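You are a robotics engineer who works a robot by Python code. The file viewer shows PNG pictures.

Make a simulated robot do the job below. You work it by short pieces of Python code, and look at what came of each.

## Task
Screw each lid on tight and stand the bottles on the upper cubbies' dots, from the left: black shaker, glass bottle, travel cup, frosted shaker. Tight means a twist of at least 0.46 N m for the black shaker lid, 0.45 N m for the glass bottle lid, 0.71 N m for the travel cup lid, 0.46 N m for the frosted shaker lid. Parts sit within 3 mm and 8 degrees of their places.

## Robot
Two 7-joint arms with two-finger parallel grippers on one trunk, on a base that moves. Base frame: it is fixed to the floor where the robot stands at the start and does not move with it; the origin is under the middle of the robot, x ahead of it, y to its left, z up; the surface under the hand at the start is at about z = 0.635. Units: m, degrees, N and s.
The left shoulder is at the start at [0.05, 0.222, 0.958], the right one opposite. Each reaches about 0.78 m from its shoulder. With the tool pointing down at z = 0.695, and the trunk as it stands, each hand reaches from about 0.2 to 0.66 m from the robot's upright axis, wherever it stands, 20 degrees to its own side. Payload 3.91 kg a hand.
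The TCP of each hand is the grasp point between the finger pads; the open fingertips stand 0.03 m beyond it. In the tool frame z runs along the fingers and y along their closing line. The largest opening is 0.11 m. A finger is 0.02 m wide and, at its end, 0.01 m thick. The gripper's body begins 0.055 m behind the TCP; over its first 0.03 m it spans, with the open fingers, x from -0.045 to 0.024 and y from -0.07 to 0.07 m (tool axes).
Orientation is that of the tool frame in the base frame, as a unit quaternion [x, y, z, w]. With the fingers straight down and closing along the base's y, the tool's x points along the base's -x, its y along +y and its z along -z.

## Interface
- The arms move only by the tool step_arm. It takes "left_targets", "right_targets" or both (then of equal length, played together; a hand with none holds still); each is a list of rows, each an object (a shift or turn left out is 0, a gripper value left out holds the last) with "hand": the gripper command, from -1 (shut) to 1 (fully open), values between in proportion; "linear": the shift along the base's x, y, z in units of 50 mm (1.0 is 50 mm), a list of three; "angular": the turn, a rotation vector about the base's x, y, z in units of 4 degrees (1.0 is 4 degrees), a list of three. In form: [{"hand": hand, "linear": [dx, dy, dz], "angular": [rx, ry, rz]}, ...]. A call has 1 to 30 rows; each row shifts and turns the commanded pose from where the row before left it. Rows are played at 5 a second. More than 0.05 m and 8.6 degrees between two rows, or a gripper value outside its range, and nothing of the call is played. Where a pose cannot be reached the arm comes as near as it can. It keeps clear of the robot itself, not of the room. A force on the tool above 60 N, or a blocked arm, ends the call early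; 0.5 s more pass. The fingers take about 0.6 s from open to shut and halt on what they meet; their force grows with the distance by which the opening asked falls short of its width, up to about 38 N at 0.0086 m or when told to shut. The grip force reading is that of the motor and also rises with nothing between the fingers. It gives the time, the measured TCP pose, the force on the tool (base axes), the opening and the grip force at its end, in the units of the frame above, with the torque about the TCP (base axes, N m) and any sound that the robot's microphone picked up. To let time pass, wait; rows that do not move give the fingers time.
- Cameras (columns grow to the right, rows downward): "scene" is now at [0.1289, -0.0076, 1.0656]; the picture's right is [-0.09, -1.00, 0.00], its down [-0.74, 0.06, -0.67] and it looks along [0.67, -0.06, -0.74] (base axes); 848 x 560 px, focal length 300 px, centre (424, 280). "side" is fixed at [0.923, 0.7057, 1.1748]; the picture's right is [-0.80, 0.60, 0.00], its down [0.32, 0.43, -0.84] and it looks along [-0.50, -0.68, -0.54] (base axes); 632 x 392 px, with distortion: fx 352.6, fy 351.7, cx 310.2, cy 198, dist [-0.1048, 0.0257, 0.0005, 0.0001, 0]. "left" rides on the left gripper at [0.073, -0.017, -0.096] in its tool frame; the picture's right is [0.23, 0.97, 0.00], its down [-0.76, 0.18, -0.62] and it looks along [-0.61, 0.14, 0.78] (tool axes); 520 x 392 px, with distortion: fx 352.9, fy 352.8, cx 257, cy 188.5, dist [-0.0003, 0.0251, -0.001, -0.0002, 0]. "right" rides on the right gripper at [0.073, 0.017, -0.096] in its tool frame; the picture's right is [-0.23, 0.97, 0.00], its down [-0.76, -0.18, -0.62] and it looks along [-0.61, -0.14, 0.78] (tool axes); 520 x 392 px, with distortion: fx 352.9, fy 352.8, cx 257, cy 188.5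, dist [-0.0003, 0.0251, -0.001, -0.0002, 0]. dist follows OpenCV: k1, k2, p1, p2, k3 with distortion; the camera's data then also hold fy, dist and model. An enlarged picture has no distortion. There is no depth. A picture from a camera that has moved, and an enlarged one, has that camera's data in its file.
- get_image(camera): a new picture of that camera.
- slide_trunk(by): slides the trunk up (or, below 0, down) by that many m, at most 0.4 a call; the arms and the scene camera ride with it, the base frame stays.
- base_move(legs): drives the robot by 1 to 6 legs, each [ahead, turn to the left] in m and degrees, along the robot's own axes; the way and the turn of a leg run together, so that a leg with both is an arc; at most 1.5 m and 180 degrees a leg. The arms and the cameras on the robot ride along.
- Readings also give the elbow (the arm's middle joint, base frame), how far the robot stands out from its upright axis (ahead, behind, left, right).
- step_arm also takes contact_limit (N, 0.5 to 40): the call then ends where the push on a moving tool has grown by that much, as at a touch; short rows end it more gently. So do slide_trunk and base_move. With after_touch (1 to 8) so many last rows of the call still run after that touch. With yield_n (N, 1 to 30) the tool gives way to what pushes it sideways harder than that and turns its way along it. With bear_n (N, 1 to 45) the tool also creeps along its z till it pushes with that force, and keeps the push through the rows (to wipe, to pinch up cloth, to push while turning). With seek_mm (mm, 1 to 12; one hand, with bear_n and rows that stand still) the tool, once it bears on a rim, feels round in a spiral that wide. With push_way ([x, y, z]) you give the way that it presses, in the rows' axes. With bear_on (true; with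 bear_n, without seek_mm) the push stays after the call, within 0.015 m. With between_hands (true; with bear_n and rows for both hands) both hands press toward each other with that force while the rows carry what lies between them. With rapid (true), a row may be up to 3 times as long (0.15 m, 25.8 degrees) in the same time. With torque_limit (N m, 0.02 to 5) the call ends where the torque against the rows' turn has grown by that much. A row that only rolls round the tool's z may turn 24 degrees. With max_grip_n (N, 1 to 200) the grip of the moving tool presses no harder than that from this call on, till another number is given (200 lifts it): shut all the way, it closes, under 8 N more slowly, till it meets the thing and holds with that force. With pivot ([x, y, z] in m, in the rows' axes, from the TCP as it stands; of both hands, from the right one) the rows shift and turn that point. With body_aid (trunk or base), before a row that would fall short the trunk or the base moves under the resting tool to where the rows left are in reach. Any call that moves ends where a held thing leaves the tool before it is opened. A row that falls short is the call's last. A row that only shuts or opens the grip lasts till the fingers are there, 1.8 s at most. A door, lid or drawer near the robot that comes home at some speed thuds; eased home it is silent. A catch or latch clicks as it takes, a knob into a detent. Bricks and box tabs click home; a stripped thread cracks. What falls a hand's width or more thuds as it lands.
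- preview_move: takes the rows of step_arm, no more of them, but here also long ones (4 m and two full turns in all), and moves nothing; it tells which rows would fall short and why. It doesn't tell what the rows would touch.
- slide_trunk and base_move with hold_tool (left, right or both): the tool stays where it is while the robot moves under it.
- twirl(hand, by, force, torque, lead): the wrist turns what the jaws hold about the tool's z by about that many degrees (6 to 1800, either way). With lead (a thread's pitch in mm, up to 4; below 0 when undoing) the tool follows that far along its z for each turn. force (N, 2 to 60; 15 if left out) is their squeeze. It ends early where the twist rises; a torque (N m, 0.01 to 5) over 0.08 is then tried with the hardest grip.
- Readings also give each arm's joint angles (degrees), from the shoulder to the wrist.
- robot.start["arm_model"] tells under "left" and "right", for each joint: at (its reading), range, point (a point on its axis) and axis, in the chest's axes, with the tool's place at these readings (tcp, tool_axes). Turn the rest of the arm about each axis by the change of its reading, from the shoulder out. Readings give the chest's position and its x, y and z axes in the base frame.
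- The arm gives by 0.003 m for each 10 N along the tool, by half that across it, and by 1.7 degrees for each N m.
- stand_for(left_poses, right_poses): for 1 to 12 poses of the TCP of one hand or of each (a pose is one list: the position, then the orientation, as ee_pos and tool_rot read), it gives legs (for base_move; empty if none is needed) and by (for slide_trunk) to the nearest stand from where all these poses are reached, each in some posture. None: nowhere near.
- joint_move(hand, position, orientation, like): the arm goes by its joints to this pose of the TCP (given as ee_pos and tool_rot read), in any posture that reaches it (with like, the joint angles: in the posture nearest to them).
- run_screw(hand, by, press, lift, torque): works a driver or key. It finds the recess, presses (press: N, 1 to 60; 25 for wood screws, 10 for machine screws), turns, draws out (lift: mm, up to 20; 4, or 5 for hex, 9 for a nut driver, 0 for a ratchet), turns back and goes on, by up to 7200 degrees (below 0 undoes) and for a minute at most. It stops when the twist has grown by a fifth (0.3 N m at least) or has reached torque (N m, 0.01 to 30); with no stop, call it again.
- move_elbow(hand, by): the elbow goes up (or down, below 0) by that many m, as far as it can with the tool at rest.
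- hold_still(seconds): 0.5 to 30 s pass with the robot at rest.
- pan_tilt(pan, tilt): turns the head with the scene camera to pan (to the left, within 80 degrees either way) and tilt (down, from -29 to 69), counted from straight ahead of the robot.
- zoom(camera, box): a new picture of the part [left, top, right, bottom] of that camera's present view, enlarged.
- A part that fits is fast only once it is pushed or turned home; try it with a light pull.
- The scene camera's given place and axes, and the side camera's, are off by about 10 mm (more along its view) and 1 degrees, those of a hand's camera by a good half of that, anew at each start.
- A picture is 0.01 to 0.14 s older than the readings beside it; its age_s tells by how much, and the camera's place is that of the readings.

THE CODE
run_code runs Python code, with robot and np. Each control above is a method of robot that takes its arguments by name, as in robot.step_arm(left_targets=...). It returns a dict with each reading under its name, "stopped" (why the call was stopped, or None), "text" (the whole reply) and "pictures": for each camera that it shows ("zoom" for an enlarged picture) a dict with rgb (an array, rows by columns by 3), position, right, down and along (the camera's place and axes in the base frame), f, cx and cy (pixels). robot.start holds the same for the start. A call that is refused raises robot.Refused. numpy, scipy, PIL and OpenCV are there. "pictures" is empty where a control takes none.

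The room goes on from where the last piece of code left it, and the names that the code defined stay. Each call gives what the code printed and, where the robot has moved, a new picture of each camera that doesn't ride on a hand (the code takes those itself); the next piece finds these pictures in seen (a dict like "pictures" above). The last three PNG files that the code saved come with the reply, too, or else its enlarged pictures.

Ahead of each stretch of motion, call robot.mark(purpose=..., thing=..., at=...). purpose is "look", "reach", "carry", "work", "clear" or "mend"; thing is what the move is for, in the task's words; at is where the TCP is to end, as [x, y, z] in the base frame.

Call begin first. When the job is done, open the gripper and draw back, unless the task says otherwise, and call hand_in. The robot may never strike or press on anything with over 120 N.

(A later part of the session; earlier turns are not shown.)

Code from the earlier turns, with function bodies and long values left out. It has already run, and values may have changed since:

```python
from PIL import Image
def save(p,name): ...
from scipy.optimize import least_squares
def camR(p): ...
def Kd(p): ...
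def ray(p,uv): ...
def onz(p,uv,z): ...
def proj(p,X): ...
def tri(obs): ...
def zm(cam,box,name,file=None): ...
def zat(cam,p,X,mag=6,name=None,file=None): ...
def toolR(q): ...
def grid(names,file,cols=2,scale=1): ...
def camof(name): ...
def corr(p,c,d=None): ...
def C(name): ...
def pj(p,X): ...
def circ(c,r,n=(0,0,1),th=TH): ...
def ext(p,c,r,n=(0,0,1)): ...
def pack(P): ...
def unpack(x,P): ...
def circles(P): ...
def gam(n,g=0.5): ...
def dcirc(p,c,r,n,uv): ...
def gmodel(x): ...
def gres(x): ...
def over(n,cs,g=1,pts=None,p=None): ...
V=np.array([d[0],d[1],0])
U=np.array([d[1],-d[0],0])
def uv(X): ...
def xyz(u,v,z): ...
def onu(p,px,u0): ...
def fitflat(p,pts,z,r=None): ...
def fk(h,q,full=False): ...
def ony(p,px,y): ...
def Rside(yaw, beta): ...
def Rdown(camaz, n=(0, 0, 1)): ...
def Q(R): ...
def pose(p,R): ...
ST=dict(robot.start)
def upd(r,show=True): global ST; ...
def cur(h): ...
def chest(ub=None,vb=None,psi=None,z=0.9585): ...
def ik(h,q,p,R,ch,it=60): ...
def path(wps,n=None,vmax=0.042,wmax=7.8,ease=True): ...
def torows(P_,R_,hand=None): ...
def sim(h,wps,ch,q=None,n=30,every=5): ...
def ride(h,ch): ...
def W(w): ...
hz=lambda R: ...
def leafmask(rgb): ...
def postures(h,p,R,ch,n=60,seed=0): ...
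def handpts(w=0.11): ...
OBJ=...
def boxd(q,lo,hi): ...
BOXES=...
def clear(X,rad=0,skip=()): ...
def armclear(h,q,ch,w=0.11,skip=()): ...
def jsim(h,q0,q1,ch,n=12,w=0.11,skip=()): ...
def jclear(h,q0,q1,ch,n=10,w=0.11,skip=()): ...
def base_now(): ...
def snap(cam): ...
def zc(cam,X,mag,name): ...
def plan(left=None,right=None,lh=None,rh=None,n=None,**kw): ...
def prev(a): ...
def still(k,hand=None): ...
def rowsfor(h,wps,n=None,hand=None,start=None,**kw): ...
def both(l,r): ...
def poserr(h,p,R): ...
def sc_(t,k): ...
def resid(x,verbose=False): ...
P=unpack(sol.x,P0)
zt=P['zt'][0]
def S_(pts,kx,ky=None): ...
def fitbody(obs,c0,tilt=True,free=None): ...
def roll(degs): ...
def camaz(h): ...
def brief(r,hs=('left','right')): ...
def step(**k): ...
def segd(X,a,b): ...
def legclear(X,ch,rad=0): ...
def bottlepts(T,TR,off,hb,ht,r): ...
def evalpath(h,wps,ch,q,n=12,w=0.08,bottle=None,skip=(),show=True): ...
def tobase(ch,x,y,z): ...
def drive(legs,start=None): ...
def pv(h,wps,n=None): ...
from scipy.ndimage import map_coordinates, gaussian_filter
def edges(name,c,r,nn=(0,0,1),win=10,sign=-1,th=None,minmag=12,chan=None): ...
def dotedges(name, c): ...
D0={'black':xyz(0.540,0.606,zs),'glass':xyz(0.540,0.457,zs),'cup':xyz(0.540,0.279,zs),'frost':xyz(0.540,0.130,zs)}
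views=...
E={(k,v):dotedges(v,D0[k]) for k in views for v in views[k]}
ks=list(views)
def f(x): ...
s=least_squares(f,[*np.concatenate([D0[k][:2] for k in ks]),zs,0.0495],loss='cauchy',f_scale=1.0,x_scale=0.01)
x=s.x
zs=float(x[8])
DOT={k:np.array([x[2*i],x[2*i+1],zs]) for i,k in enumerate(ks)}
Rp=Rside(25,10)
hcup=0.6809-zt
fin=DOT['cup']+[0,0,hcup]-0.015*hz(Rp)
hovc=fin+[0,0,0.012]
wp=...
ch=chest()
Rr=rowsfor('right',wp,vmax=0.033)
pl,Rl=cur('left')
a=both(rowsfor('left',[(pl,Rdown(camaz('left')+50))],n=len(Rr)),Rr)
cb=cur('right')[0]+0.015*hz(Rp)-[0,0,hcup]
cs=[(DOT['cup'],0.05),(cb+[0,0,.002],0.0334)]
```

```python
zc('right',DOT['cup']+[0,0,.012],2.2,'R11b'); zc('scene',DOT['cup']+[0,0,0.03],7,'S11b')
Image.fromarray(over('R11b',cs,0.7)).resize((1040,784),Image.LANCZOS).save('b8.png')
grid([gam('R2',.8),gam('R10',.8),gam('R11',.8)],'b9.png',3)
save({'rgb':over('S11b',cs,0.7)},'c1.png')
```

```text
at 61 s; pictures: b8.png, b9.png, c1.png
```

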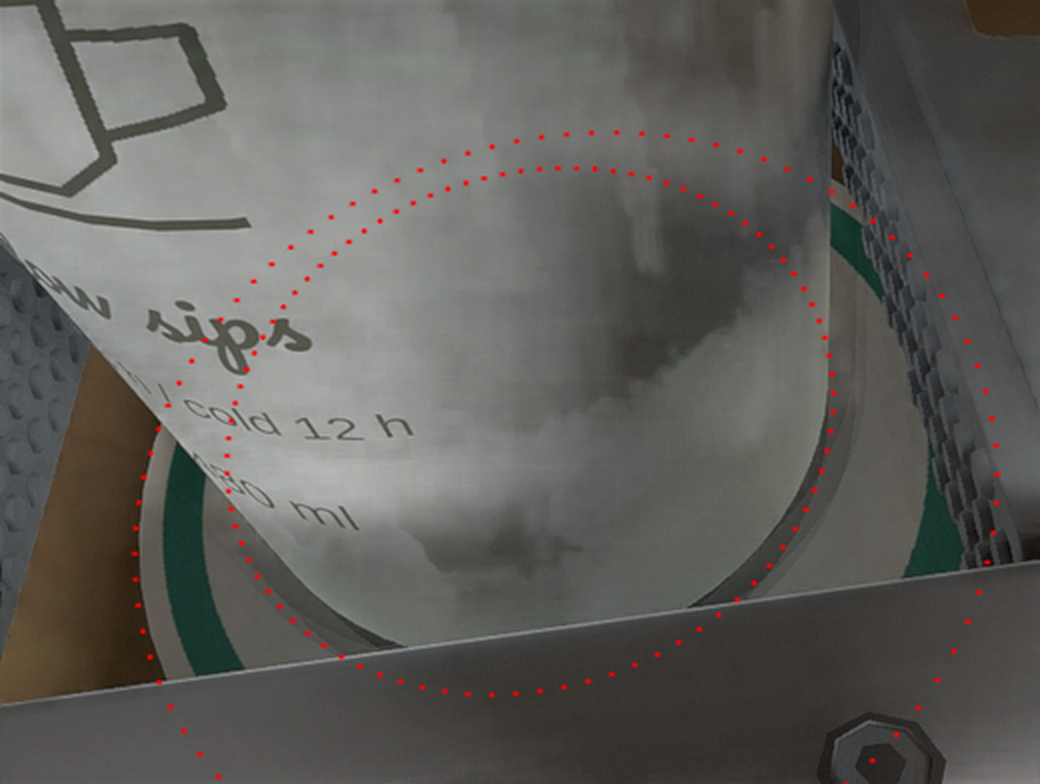

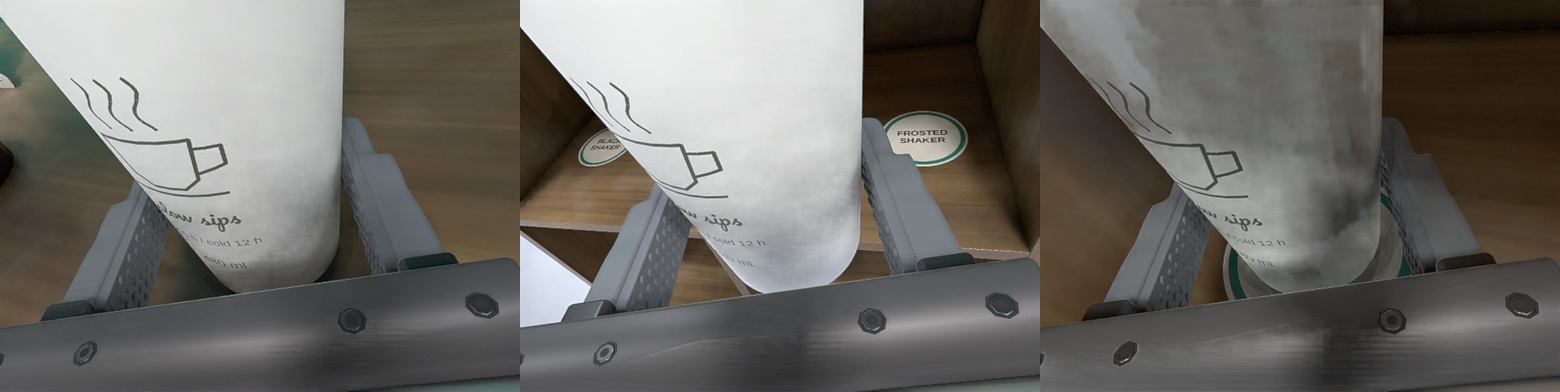

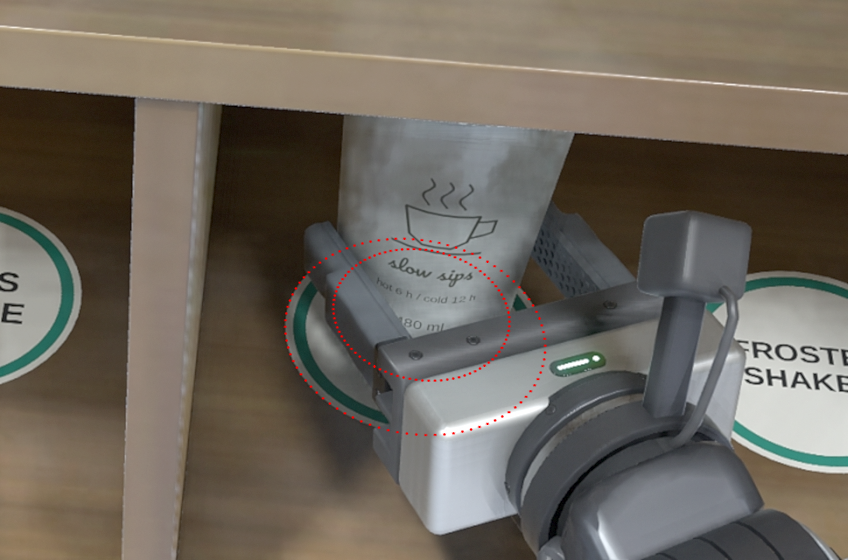

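```python
r=upd(robot.slide_trunk(by=-0.04,hold_tool='right'),False); brief(r,('right',)); print(poserr('right',hovc,Rp))
p,R=cur('right'); d=fin-p; d[2]=0
rows=[{'linear':((d+[0,0,-0.004])/0.05).tolist()}]+[{'linear':[0,0,-0.08]} for _ in range(3)]
print(robot.preview_move(right_targets=rows)['text'])
r=step(right_targets=rows,contact_limit=4); print(poserr('right',fin,Rp))
```

```text
t 63.7 stopped: None
right uvz [0.5298 0.2717 0.4118] F [-0.5, 0.1, -2.7] Fm None T [0.01, 0.04, 0.02] w 0.0697 g 35.6 
   q [39.8, 20.9, -71.2, 42.5, -99.0, -26.3, -19.4] camaz 24.1 z [ 0.891  0.42  -0.172] elbow [0.163 0.075 0.615]
(array([-1.6, -0.7, -0.6]), array([ 0.21, -0.07,  0.22]))
every row is in reach
t 65.1 stopped: stopped in row 4 (right hand): the force on the tool changed by as much as was asked; the commanded pose now lies on the row's line, as far along as the tool got
   right joints allow a turn about the tool's z of: [180.0, -180.0]
   stopped in row 4 (right hand): the force on the tool changed by as much as was asked; the commanded pose now lies on the row's line, as far along as the tool got
left uvz [0.1569 0.6131 0.8016] F [-0.9, 0.0, 0.0] Fm None T [-0.02, 0.01, 0.0] w 0.1056 g 0.0 
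   q [126.0, 57.3, -98.0, 118.9, 117.6, -100.0, 73.3] camaz -157.8 z [ 0.006  0.    -1.   ] elbow [-0.032  0.821  0.932]
right uvz [0.5316 0.2738 0.4026] F [1.0, -0.4, -2.3] Fm None T [0.0, 0.01, 0.0] w 0.0697 g 34.9 
   q [40.8, 18.7, -73.6, 37.6, -101.8, -27.8, -14.4] camaz 24.0 z [ 0.892  0.418 -0.172] elbow [0.164 0.085 0.617]
(array([0.2, 1.5, 2.2]), array([ 0.2 , -0.07,  0.06]))
at 65 s; pictures: scene, side
```

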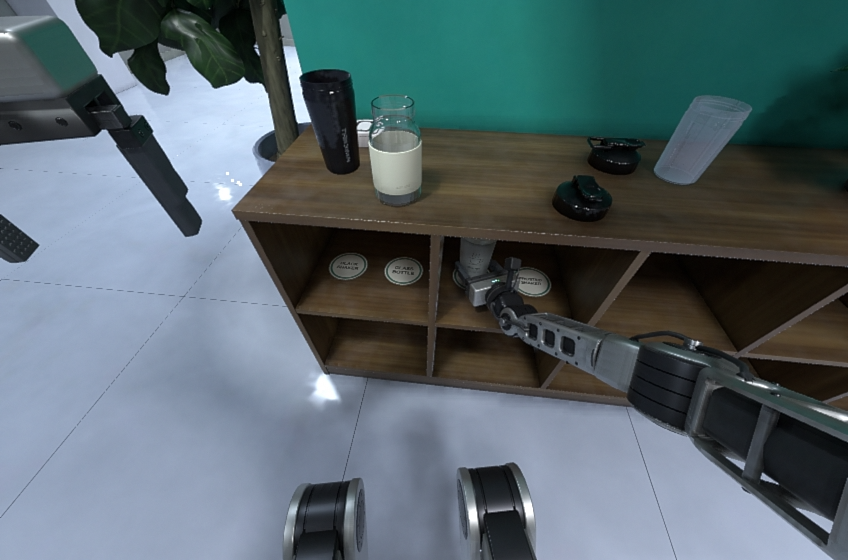

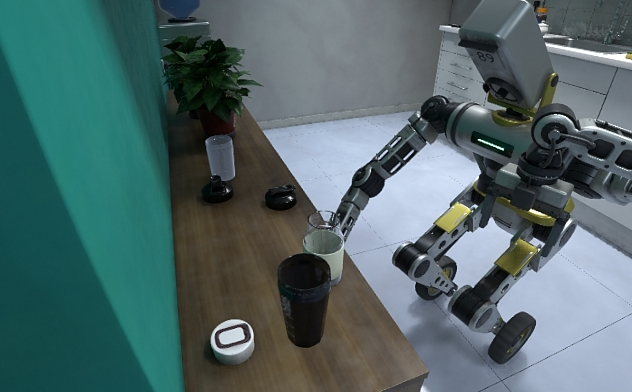

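```python
zc('right',DOT['cup']+[0,0,.012],1.8,'R12b'); zc('scene',DOT['cup']+[0,0,0.03],7,'S12b')
for nm in ['R12b','S12b']:
    e=edges(nm,DOT['cup'],0.05,win=12,sign=-1,minmag=4,chan=lambda g:g[...,0]*0.3+g[...,2]*0.7)
    dd=dcirc(C(nm),DOT['cup'],0.05,(0,0,1),e); print(nm,np.c_[e,dd].round(1)[:40].tolist())
cb=cur('right')[0]+0.0152*hz(Rp); cb[2]=zs
cs=[(DOT['cup'],0.05),(cb+[0,0,.005],0.0334)]
Image.fromarray(over('R12b',cs,0.7)).resize((1040,784),Image.LANCZOS).save('c2.png')
```

```text
R12b [[152.4, 132.3, 10.2], [130.4, 168.1, 1.5], [128.2, 182.8, -5.2], [103.7, 214.8, 2.0], [100.2, 227.9, 1.2], [97.6, 241.1, 0.7], [95.7, 254.5, 0.7], [95.3, 268.1, 0.5], [96.7, 281.8, -0.2], [99.4, 295.2, -1.0], [103.5, 308.5, -1.7], [108.3, 321.6, -1.7], [408.2, 344.2, -6.7], [448.3, 270.7, -9.7], [453.6, 256.3, -7.7], [409.3, 136.5, -10.2], [397.9, 107.7, 6.2]]
S12b [[292.2, 288.7, -0.0], [288.2, 296.3, -0.5], [284.4, 303.9, -0.2], [281.6, 311.8, -0.0], [280.5, 320.1, -0.5], [279.4, 328.5, -0.0], [279.5, 337.1, 0.2], [281.5, 345.7, -0.2], [283.7, 354.4, 0.0], [286.7, 363.1, 0.5], [291.6, 371.3, 0.0], [296.9, 379.7, 0.2], [303.3, 387.6, 0.2], [310.8, 395.0, 0.0], [319.0, 402.2, 0.0], [327.8, 409.1, 0.2], [337.5, 415.2, 0.2], [347.8, 420.8, 0.2], [358.7, 425.7, 0.2], [370.1, 429.7, 0.0], [381.8, 433.7, 0.5], [443.2, 444.6, 5.7], [455.0, 440.3, 2.7], [466.5, 437.4, 2.0], [477.7, 434.3, 1.7], [488.7, 431.3, 2.5], [499.7, 428.7, 4.5], [510.7, 425.8, 7.2], [521.6, 422.3, 10.5], [551.4, 381.0, 8.0], [548.7, 370.3, 2.0], [537.6, 310.1, 0.5], [532.2, 302.2, 0.2], [526.1, 294.6, 0.2], [519.2, 287.2, 0.2], [474.9, 257.9, 0.0], [462.8, 258.3, -5.0], [451.1, 259.3, -9.7], [430.5, 252.3, -7.7], [419.8, 250.4, -7.5]]
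at 65 s; pictures: c2.png
```

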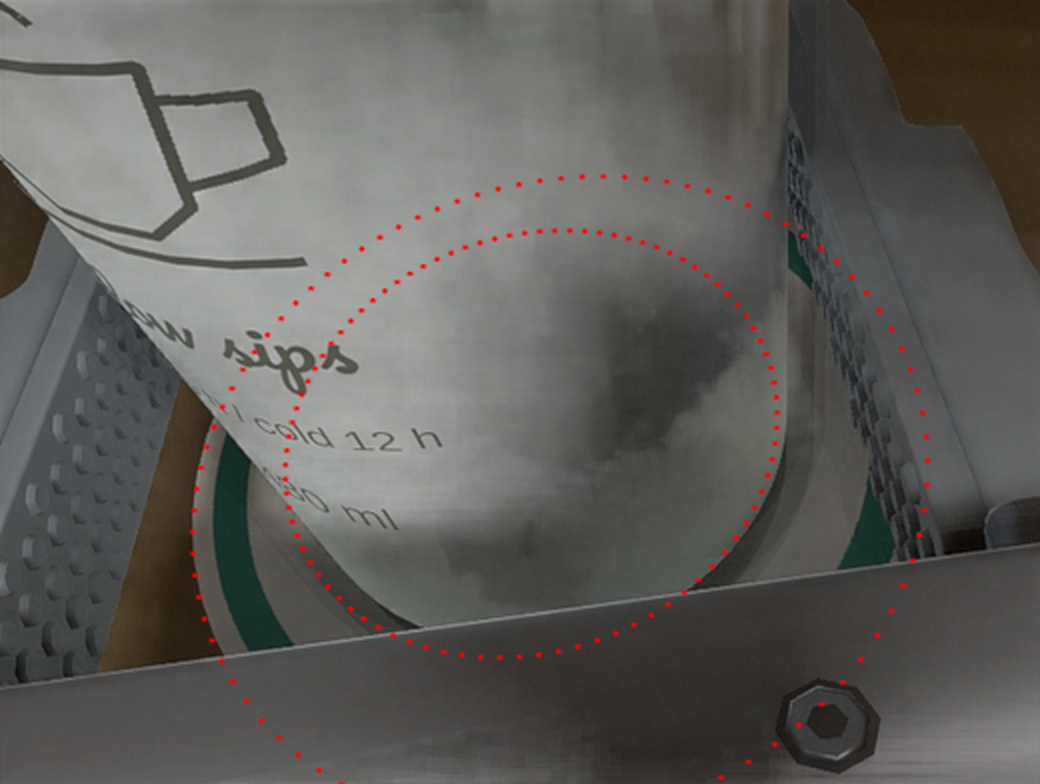

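```python
def azim(d): d=uv(d); return np.degrees(np.arctan2(d[1],d[0]))
tabA=tri([(C('S0_A'),(361,317)),(C('S1_A'),(387,391))])[0]; hinA=tri([(C('S0_A'),(424,130)),(C('S1_A'),(388,152))])[0]
print('A tab',uv(tabA),'hinge',uv(hinA),'az',azim(tabA-hinA),azim(tabA-P['A'][:3]),np.linalg.norm((tabA-P['A'][:3])[:2]))
tabB=tri([(C('S0_B'),(457,209)),(C('S1_B'),(543,195)),(C('R0_B'),(108,228))]); loopB=tri([(C('S0_B'),(155,178)),(C('S1_B'),(208,287)),(C('R0_B'),(400,237))])
print('B tab',uv(tabB[0]),tabB[1],'loop',uv(loopB[0]),loopB[1],azim(loopB[0]-P['B'][:3]),np.linalg.norm((loopB[0]-P['B'][:3])[:2]))
OBJ.pop('green'); OBJ['cup']=(DOT['cup'][:2],0.04,zs+0.186)
p,R=cur('right'); ch=chest(); p1=p-[0,0,0.0015]
outR=xyz(0.325,0.10,0.74); RoutR=Rside(28,10)
wpR=[(p1-0.07*hz(Rp)+[0,0,0.004],Rp),(p1-0.19*hz(Rp)+[0,0,0.035],Rp),(xyz(0.315,0.135,0.53),RoutR),(outR,RoutR)]
qR=evalpath('right',[(p1,Rp)]+wpR,ch,ST['right_joint angles'],10,w=0.094,skip=('cup',))
parkL=tobase(ch,0.37,0.07,0.87); wpL=[(parkL,Rdown(-150))]
qL=evalpath('left',[cur('left')]+wpL,ch,ST['left_joint angles'],3,w=0.11)
legs=[[0.07,-4],[0.064,-27.5]]; tr=drive(legs); print(tr[-1])
for u_,v_,ps in tr[4::5]:
    c2_=chest(u_,v_,ps,ch[0][2]); print(round(u_,3),round(ps),armclear('right',qR,c2_,0.094)[2:],armclear('left',qL,c2_)[2:])
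```

```text
A tab [0.4273 0.1324 0.6731] hinge [0.4981 0.1321 0.676 ] az 179.7349449167577 178.52376311052078 0.040370042608872156
B tab [ 0.6323 -0.012   0.6802] [0.00033342450542193203, 0.000442675391301837, 0.00019293246187472872] loop [0.6301 0.0889 0.6784] [0.0011047133103797458, 0.0014198609245843906, 0.00038156742989537703] 90.82309402519749 0.05757459091471669
0 [0.532 0.274 0.401] [  41.   18.  -74.   37. -102.  -28.  -14.] 0.0 el [0.16 0.09 0.62] ('shelf', 0.009) ('shelf', 0.026) legs 0.117 None
1 [0.509 0.263 0.402] [ 36.  24. -69.  48. -97. -27. -24.] 0.0 el [0.15 0.05 0.61] ('shelf', 0.009) ('shelf', 0.036) legs 0.109 None
2 [0.461 0.241 0.406] [ 26.  32. -63.  66. -90. -28. -37.] 0.0 el [0.11 0.   0.6 ] ('shelf', 0.014) ('shelf', 0.071) legs 0.086 None
3 [0.404 0.218 0.417] [ 17.  41. -60.  82. -83. -32. -47.] 0.0 el [ 0.07 -0.04  0.61] ('shelf', 0.038) ('shelf', 0.123) legs 0.063 None
4 [0.354 0.189 0.44 ] [  9.  51. -59.  96. -80. -36. -51.] 0.0 el [ 0.04 -0.09  0.63] ('shelf', 0.068) ('div2', 0.157) legs 0.072 None
5 [0.325 0.156 0.484] [  4.  64. -57. 109. -78. -38. -50.] 0.0 el [ 0.03 -0.13  0.68] ('div2', 0.068) ('div2', 0.175) legs 0.093 None
6 [0.315 0.132 0.54 ] [  1.  76. -54. 120. -73. -40. -48.] 0.0 el [ 0.03 -0.16  0.75] ('div2', 0.052) ('div2', 0.182) legs 0.142 None
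7 [0.315 0.116 0.601] [  2.  89. -51. 129. -67. -41. -46.] 0.0 el [ 0.03 -0.17  0.81] ('top', 0.018) ('top', 0.182) legs 0.196 None
8 [0.318 0.105 0.662] [  5. 103. -49. 136. -61. -41. -40.] 0.0 el [ 0.03 -0.16  0.88] ('top', 0.019) ('top', 0.186) legs 0.215 None
9 [0.322 0.101 0.715] [ 10. 113. -46. 140. -57. -38. -34.] 0.0 el [ 0.01 -0.15  0.93] ('top', 0.063) ('top', 0.2) legs 0.222 None
10 [0.325 0.1   0.74 ] [ 13. 117. -44. 141. -54. -35. -31.] 0.0 el [ 0.   -0.15  0.96] ('A', 0.076) ('top', 0.209) legs 0.224 None
0 [0.157 0.613 0.802] [ 126.   58.  -98.  119.  118. -100.   73.] 0.0 el [-0.03  0.82  0.93] ('top', 0.237) ('glass', 0.321) legs 0.135 None
1 [0.176 0.566 0.824] [127.  47. -96. 113. 121. -99.  81.] 0.0 el [0.   0.79 0.96] ('glass', 0.221) ('glass', 0.304) legs 0.141 None
2 [0.196 0.519 0.847] [128.  36. -95. 106. 124. -98.  86.] 0.0 el [0.04 0.75 0.98] ('glass', 0.193) ('glass', 0.294) legs 0.141 None
3 [0.216 0.472 0.87 ] [129.  26. -94.  96. 126. -99.  90.] 0.0 el [0.06 0.71 1.  ] ('glass', 0.178) ('glass', 0.293) legs 0.159 None
[ -0.0009   0.3341 -19.97  ]
-0.116 11 (('A', 0.07), ('top', 0.199)) (('glass', 0.161), ('glass', 0.281))
-0.098 10 (('A', 0.065), ('top', 0.19)) (('glass', 0.144), ('glass', 0.27))
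-0.081 9 (('A', 0.062), ('top', 0.18)) (('glass', 0.129), ('glass', 0.26))
-0.064 8 (('A', 0.052), ('top', 0.171)) (('glass', 0.114), ('glass', 0.251))
-0.048 1 (('A', 0.07), ('top', 0.193)) (('glass', 0.113), ('glass', 0.239))
-0.032 -6 (('top', 0.088), ('top', 0.218)) (('glass', 0.102), ('glass', 0.224))
-0.016 -13 (('top', 0.101), ('top', 0.246)) (('glass', 0.093), ('glass', 0.207))
-0.001 -20 (('top', 0.122), ('top', 0.278)) (('glass', 0.107), ('glass', 0.179))
at 65 s; pictures: none, as the robot has not moved
```

```python
outR=xyz(0.305,0.135,0.605); RoutR=Rside(22,10)
wpR=[(p1-0.07*hz(Rp)+[0,0,0.004],Rp),(p1-0.19*hz(Rp)+[0,0,0.035],Rp),(xyz(0.308,0.16,0.50),RoutR),(outR,RoutR)]
qR=evalpath('right',[(p1,Rp)]+wpR,ch,ST['right_joint angles'],6,w=0.094,skip=('cup',))
Rr=[{'linear':[0,0,-0.03]},{'hand':W(0.094)}]+rowsfor('right',wpR,start=(p1,Rp),vmax=0.038)
parkL=tobase(ch,0.37,0.10,0.76); 
L=still(2)+rowsfor('left',[(parkL,Rdown(-148))],n=len(Rr)-2,hand=(W(0.106),1.0))
a=both(L,Rr); prev(a)
robot.mark(purpose="clear",thing="travel cup",at=outR.tolist())
r=step(**a)
zc('scene',DOT['cup']+[0,0,0.04],5,'S13'); zc('right',DOT['cup']+[0,0,.03],2,'R13')
cs=[(DOT['cup'],0.05),(DOT['cup']+[0,0,.004],0.0334)]
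grid([over('S13',cs,0.7),over('R13',cs,0.7)],'c3.png',2)
```

```text
0 [0.532 0.274 0.401] [  41.   18.  -74.   37. -102.  -28.  -14.] 0.0 el [0.16 0.09 0.62] ('shelf', 0.009) ('shelf', 0.026) legs 0.117 None
1 [0.5   0.259 0.402] [ 34.  26. -68.  52. -96. -27. -27.] 0.0 el [0.14 0.04 0.61] ('shelf', 0.01) ('shelf', 0.041) legs 0.104 None
2 [0.433 0.228 0.411] [ 21.  37. -61.  74. -86. -29. -43.] 0.0 el [ 0.09 -0.02  0.6 ] ('shelf', 0.018) ('shelf', 0.096) legs 0.073 None
3 [0.358 0.193 0.437] [  9.  50. -58.  95. -80. -36. -51.] 0.0 el [ 0.05 -0.08  0.63] ('shelf', 0.064) ('div2', 0.156) legs 0.068 None
4 [0.308 0.16  0.499] [  0.  63. -55. 115. -70. -45. -60.] 0.0 el [ 0.02 -0.13  0.68] ('div2', 0.078) ('div2', 0.201) legs 0.09 None
5 [0.305 0.141 0.57 ] [ -1.  77. -51. 129. -60. -47. -62.] 0.0 el [ 0.03 -0.16  0.75] ('top', 0.049) ('top', 0.2) legs 0.154 None
6 [0.305 0.135 0.605] [  0.  84. -49. 135. -55. -48. -62.] 0.0 el [ 0.03 -0.16  0.78] ('top', 0.031) ('top', 0.201) legs 0.165 None
14 rows: every row is in reach
t 68.7 stopped: None
   left joints allow a turn about the tool's z of: [270.0, -100.0]
   right joints allow a turn about the tool's z of: [360.0, -110.0]
left uvz [0.209  0.5005 0.761 ] F [-0.6, 0.0, -1.0] Fm None T [0.02, 0.06, 0.0] w 0.1098 g 0.0 
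   q [119.9, 33.7, -100.5, 111.4, 115.1, -87.7, 95.2] camaz -148.1 z [ 0.002  0.005 -1.   ] elbow [0.063 0.747 0.954]
right uvz [0.3043 0.1349 0.6046] F [0.4, -0.1, 0.2] Fm None T [-0.03, 0.0, 0.01] w 0.0939 g 0.1 
   q [2.2, 84.3, -51.8, 134.4, -55.6, -48.5, -60.6] camaz 21.1 z [ 0.914  0.371 -0.166] elbow [ 0.034 -0.163  0.783]
at 69 s; pictures: scene, side, c3.png
```

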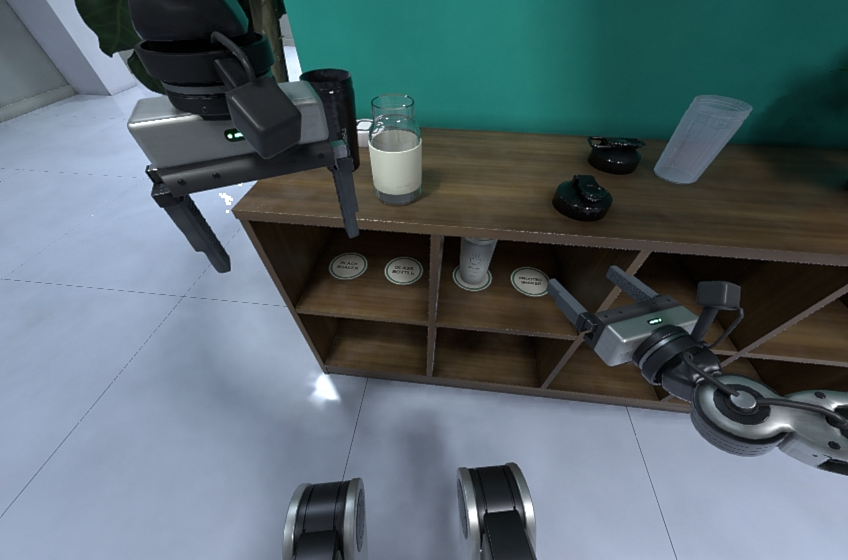

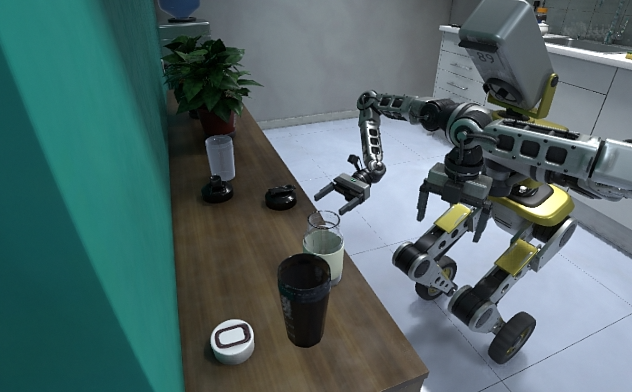

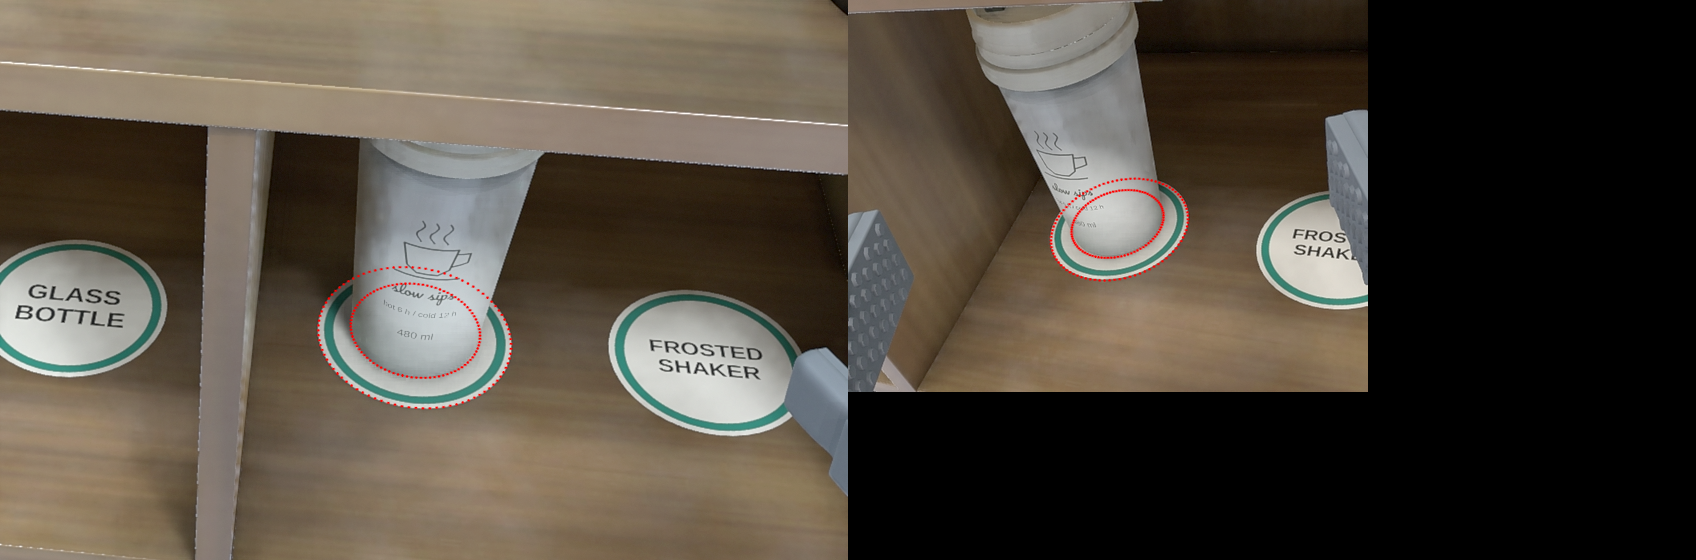

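```python
legs=[[0.06,-3],[0.072,-28.5]]; tr=drive(legs); print(tr[-1]); zc_=chest()[0][2]+0.13
worst=9
for u_,v_,ps in tr[1::4]:
    c2_=chest(u_,v_,ps,zc_); a1=armclear('right',ST['right_joint angles'],c2_,0.094)[2:]; a2=armclear('left',ST['left_joint angles'],c2_)[2:]; worst=min(worst,*[t[1] for t in a1+a2])
print('worst clearance',worst)
Rf=Rside(-12,10); hfr=0.05; gf=np.r_[P['frost'][:2],zt+hfr]-0.015*hz(Rf)
assert worst>0.02
robot.mark(purpose="reach",thing="frosted shaker and frosted shaker lid",at=gf.tolist())
r=upd(robot.slide_trunk(by=0.13),False); brief(r,()); 
r=upd(robot.base_move(legs=legs),False); brief(r); print(base_now())
f_=P['frost'];A_=P['A'];B_=P['B']
zc('scene',f_[:3]-[0,0,.06],5,'S14_f'); zc('scene',A_[:3],6,'S14_A'); zc('right',f_[:3]-[0,0,.1],1,'R14')
cs=[(f_[:3],f_[3]),([*f_[:2],zt+.001],f_[4]),(A_[:3],A_[3]),([*A_[:2],zt],A_[4]),(B_[:3],B_[3]),([*B_[:2],zt],B_[4])]
grid([over('S14_f',cs,0.7),over('S14_A',cs,0.6),over('R14',cs,0.7)],'c4.png',2)
```

```text
[ -0.0024   0.3328 -19.97  ]
worst clearance 0.052
t 71.0 stopped: None
t 73.5 stopped: None
left uvz [0.3783 0.2993 0.8898] F [-0.1, 0.5, -0.1] Fm None T [-0.03, 0.0, -0.01] w 0.1098 g 0.0 
   q [120.1, 33.6, -100.7, 111.4, 115.3, -87.6, 95.1] camaz -179.9 z [ 0.003  0.007 -1.   ] elbow [0.383 0.588 1.087]
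right uvz [ 0.2679 -0.0619  0.7343] F [-0.4, 0.2, 0.1] Fm None T [-0.03, 0.0, 0.0] w 0.0939 g 0.0 
   q [3.1, 84.4, -52.6, 134.4, -55.5, -48.6, -60.5] camaz -10.3 z [ 0.972 -0.164 -0.167] elbow [-0.118 -0.173  0.914]
(array([-0.0016,  0.3341,  0.9588]), np.float64(-20.16))
at 73 s; pictures: scene, side, c4.png
```

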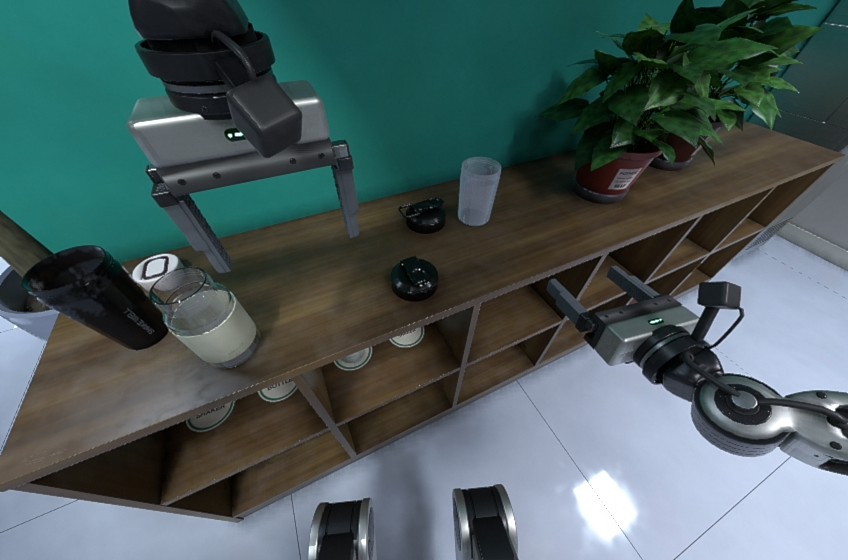

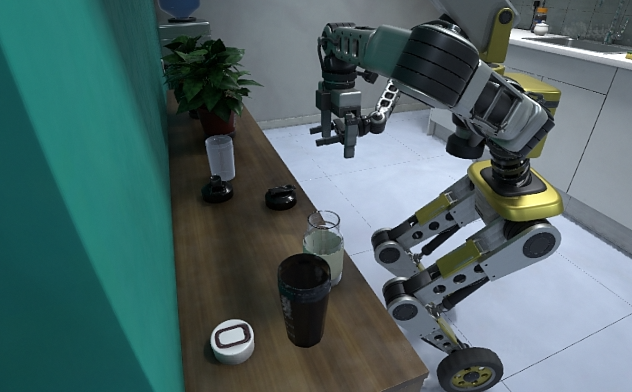

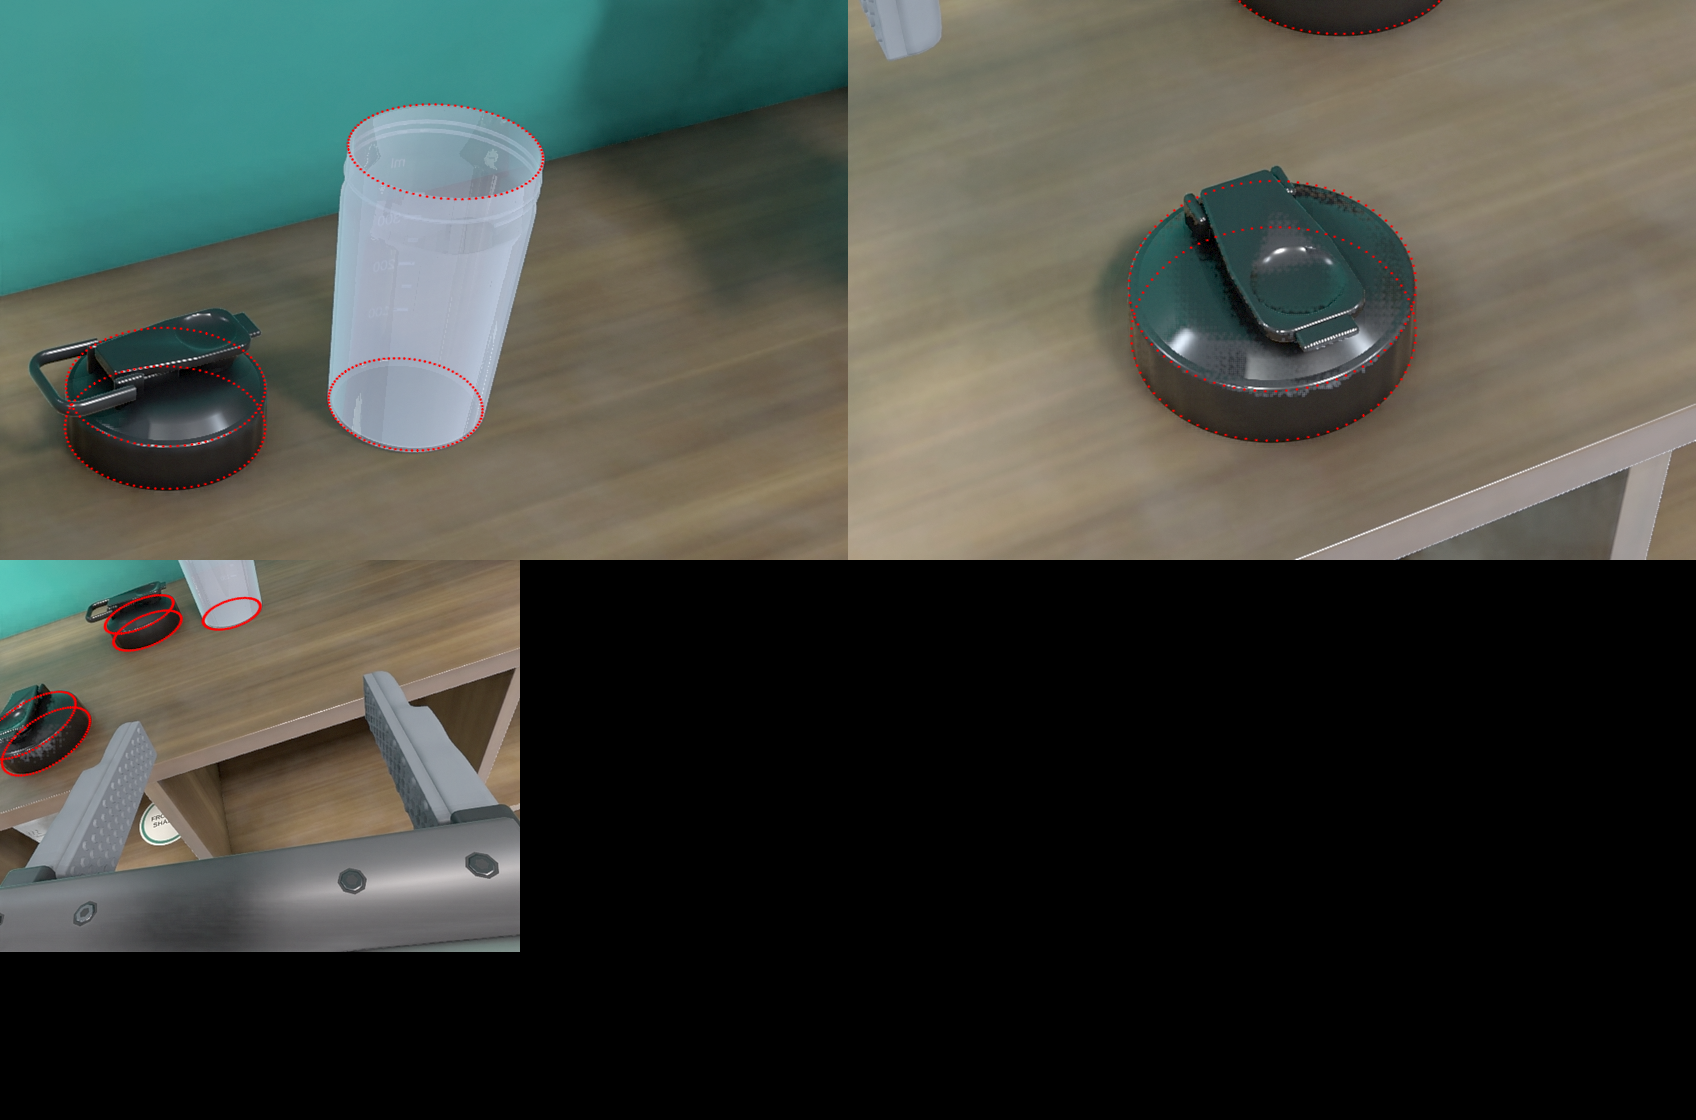

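```python
RA=Rdown(-165); gA=np.r_[A_[:2],zt+0.0315]
L=rowsfor('left',[(gA+[0,0,0.10]+0.025*V-0.01*U,RA),(gA+[0,0,0.045],RA),(gA,RA)],n=12,hand=1.0)
Rr=rowsfor('right',[(gf-0.13*hz(Rf)+[0,0,0.018],Rf),(gf-0.05*hz(Rf)+[0,0,0.004],Rf),(gf,Rf)],n=12,hand=W(0.094))
a=both(L+still(1),Rr+still(1)); a['right_targets']+= [{'hand':-1.0}]; a['left_targets']+=still(1); prev(a)
ch=chest(); print(armclear('left',ik('left',ST['left_joint angles'],gA,RA,ch)[0],ch,skip=('A','top'))[2:])
r=step(**a); print(poserr('left',gA,RA),poserr('right',gf,Rf))
zc('left',A_[:3],1,'L15'); zc('right',f_[:3],1,'R15'); zc('scene',f_[:3]-[0,0,.06],5,'S15_f')
grid([over('L15',cs,0.6),over('R15',cs,0.7),over('S15_f',cs,0.7)],'c5.png',2)
```

```text
14 rows: every row is in reach
(('div2', 0.021), ('glass', 0.11))
t 77.1 stopped: None
   left joints allow a turn about the tool's z of: [260.0, -80.0]
   right joints allow a turn about the tool's z of: [260.0, -150.0]
left uvz [0.469  0.1286 0.6696] F [-1.1, -0.3, 0.8] Fm [-0.02, 0.13, -0.12] T [0.01, 0.01, 0.02] w 0.1098 g 0.1 
   q [90.6, -3.1, -114.4, 56.6, 104.3, -70.1, 92.4] camaz -165.0 z [ 0.002 -0.001 -1.   ] elbow [0.389 0.391 0.956]
right uvz [ 0.5831 -0.0758  0.6897] F [-1.0, -0.5, -0.2] Fm [0.18, -0.04, 0.13] T [0.03, 0.01, 0.0] w 0.0739 g 37.6 
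   q [45.6, 26.6, -56.8, 66.2, -31.3, -22.2, -94.0] camaz -13.8 z [ 0.963 -0.206 -0.175] elbow [ 0.119 -0.072  0.773]
(array([ 1.3, -2.8,  0. ]), array([-0.12, -0.11, -0.03])) (array([-0.2, -1.3,  1.6]), array([ 0.29, -0.1 , -0.11]))
at 77 s; pictures: scene, side, c5.png
```

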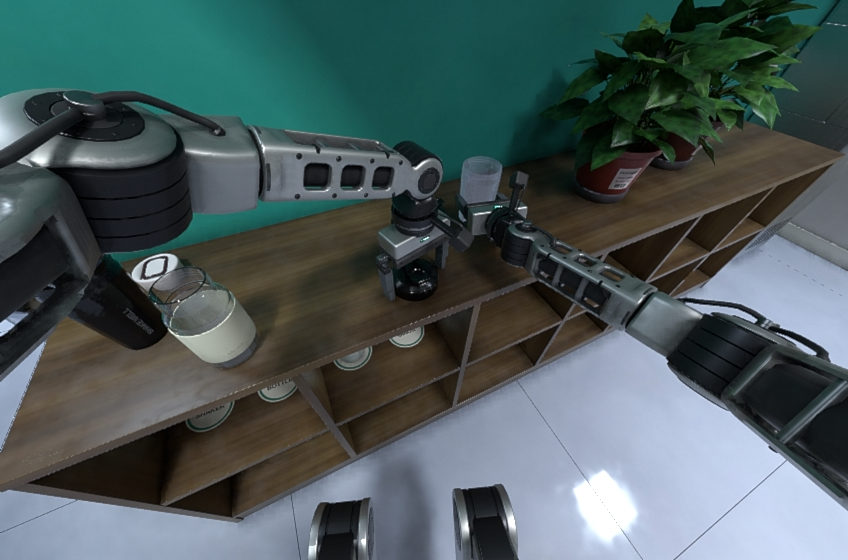

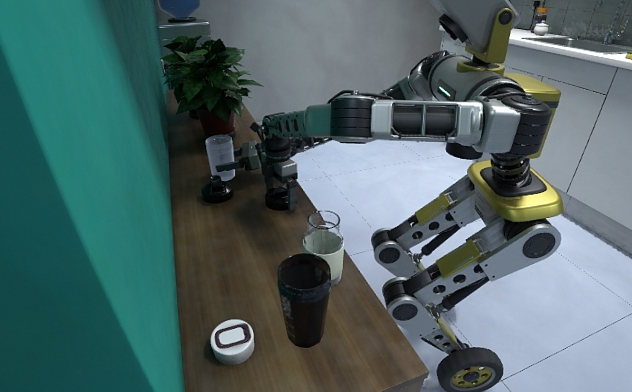

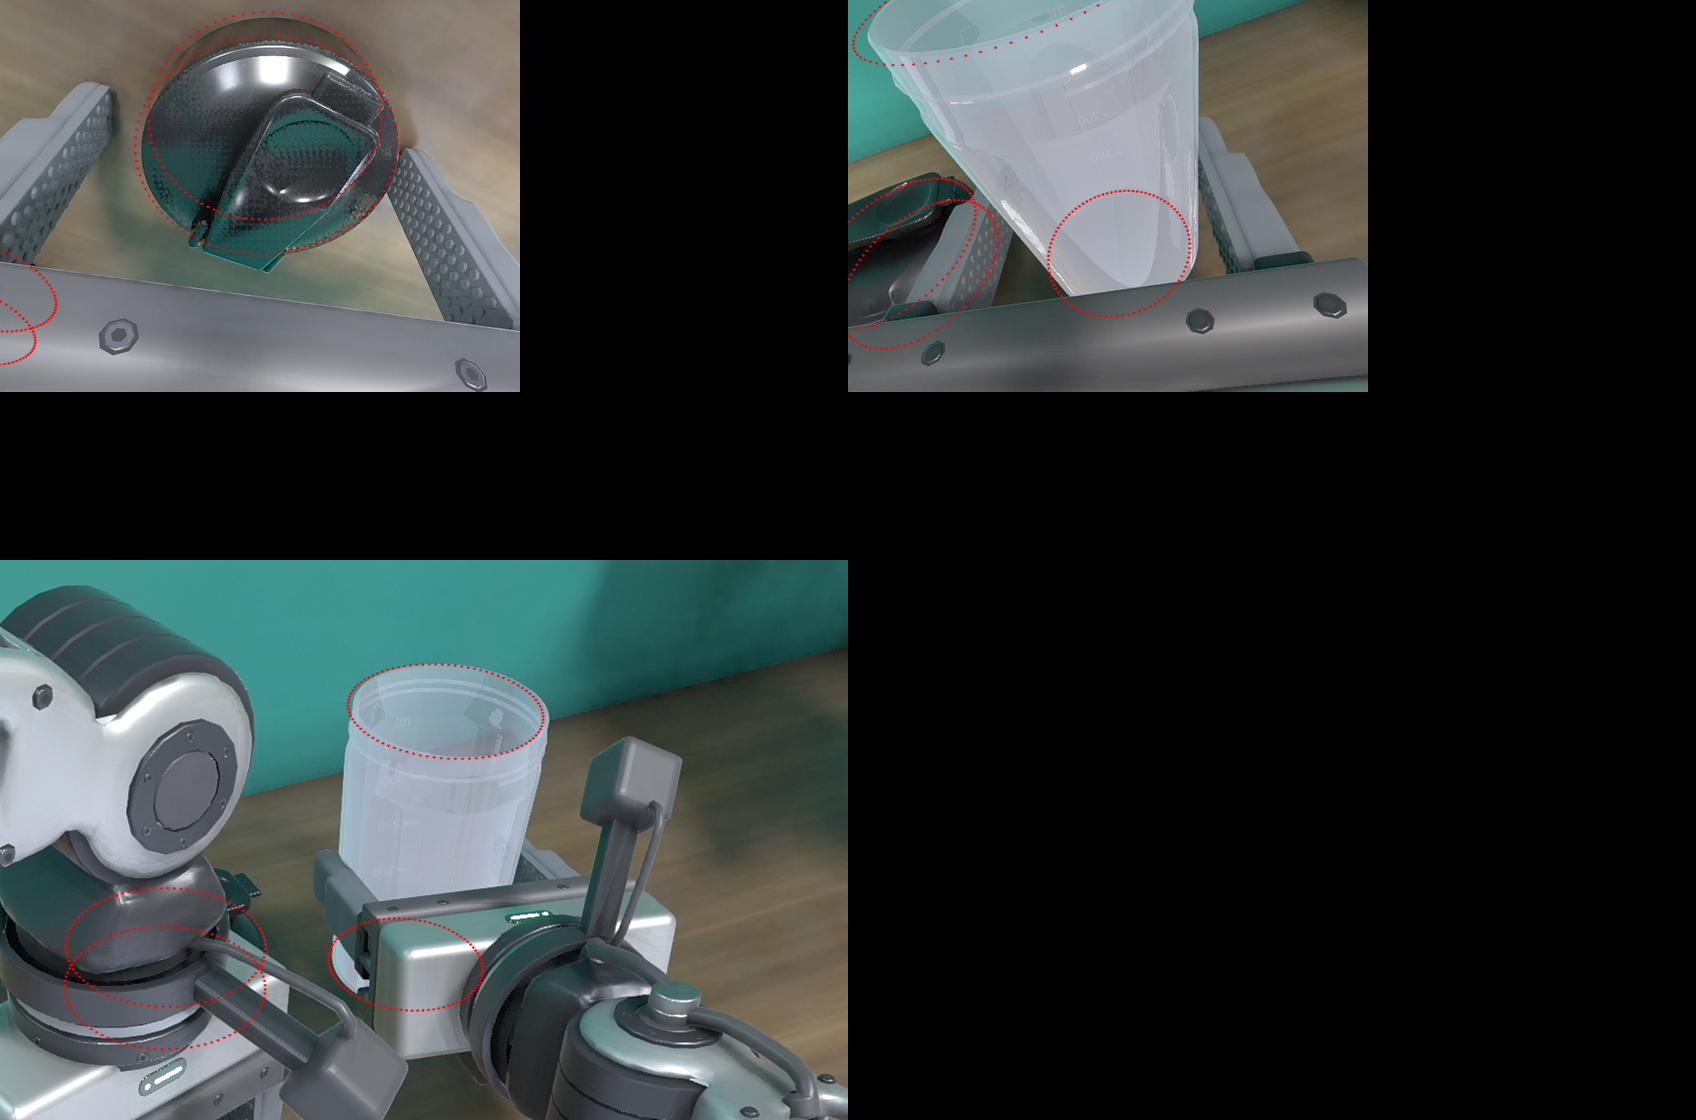

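```python
zc('left',A_[:3],1.4,'L15b')
Image.fromarray(gam('L15b',0.6)).resize((1040,784),Image.LANCZOS).save('c6.png')
zc('side',A_[:3],8,'D15'); save({'rgb':over('D15',cs,0.6)},'c7.png')
```

```text
at 77 s; pictures: c6.png, c7.png
```

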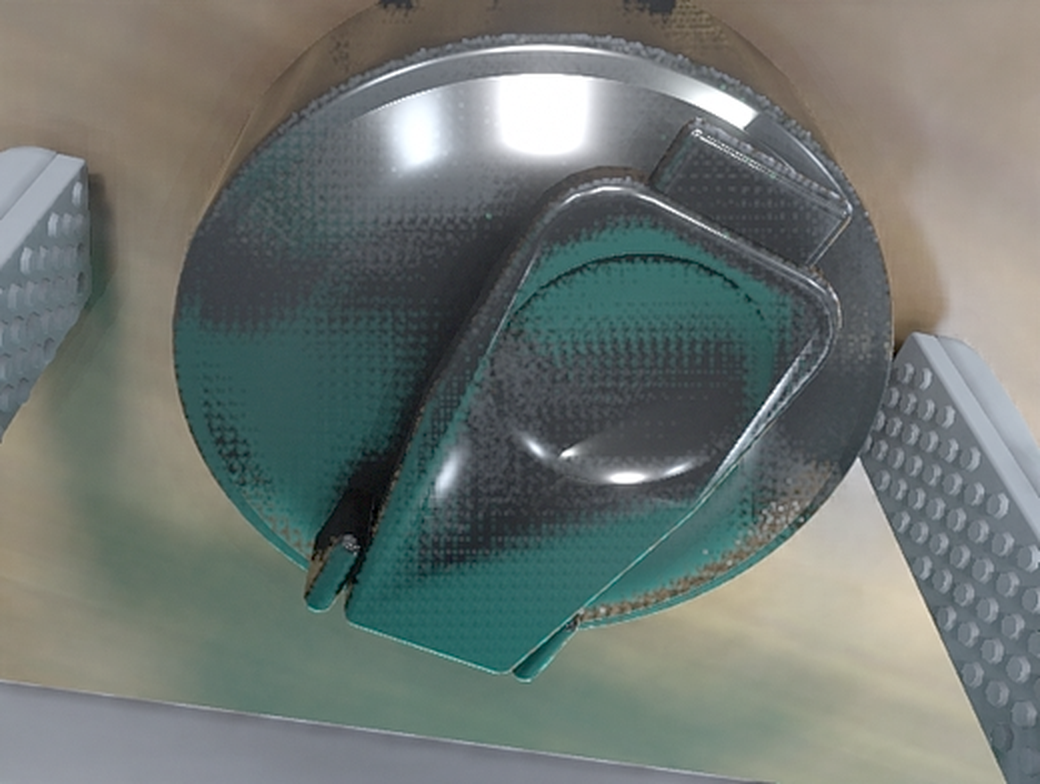

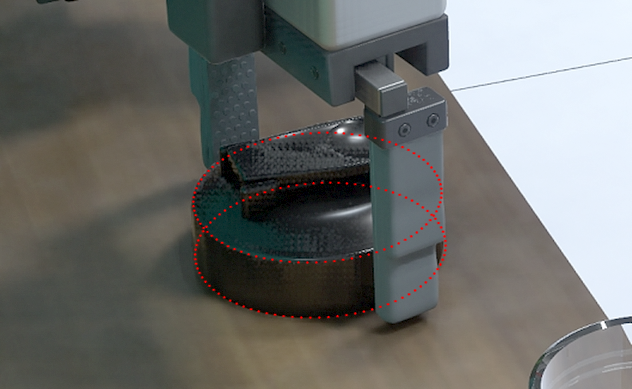

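```python
ptsA=S_([(173,330),(190,240),(250,155),(330,93),(430,50),(540,35),(660,52),(770,110),(850,195),(893,320),(870,430),(810,515),(720,585),(620,625),(250,525),(200,445)],2)
for rr in (0.0436,0.043):
    x=fitbody([('L15b',0,rr,ptsA)],A_[:3],tilt=False)
g_=least_squares(lambda y:dcirc(C('L15b'),[y[0],y[1],A_[2]-0.001],y[2],(0,0,1),ptsA),[A_[0],A_[1],0.043],x_scale=0.01); print(uv([*g_.x[:2],0]),g_.x[2],uv(A_[:3]))
cA=(g_.x[:2]+A_[:2])/2; p,R=cur('left'); d=np.r_[g_.x[:2]-p[:2],0]; print(uv(d)*1000, R.T@d*1000)
r=step(left_targets=[{'linear':(d/0.05).tolist(),'hand':W(0.10)},{'hand':-1.0}],max_grip_n=14)
```

```text
centre uvz [0.469  0.1336 0.6591] tilt deg (u,v) [0. 0.] dr 0.0 rms mm 0.28
centre uvz [0.4681 0.133  0.6604] tilt deg (u,v) [0. 0.] dr 0.0 rms mm 0.28
[0.469  0.1336 0.    ] 0.04359396726874746 [0.4677 0.1314 0.66  ]
[0.0006 4.9725 0.    ] [-1.2855  4.8035 -0.0068]
t 79.4 stopped: None
   left joints allow a turn about the tool's z of: [260.0, -80.0]
left uvz [0.4689 0.1348 0.6688] F [0.8, -0.4, 0.6] Fm None T [0.0, 0.01, 0.01] w 0.0881 g 10.7 
   q [90.9, -1.8, -114.4, 58.4, 103.9, -69.7, 92.9] camaz -165.0 z [ 0.002 -0.001 -1.   ] elbow [0.393 0.396 0.954]
right uvz [ 0.5831 -0.0758  0.6897] F [0.2, -0.7, 0.1] Fm None T [0.01, -0.01, 0.02] w 0.0739 g 37.8 
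   q [45.6, 26.6, -56.8, 66.2, -31.3, -22.2, -94.0] camaz -13.6 z [ 0.963 -0.203 -0.176] elbow [ 0.119 -0.072  0.773]
at 79 s; pictures: scene, side
```

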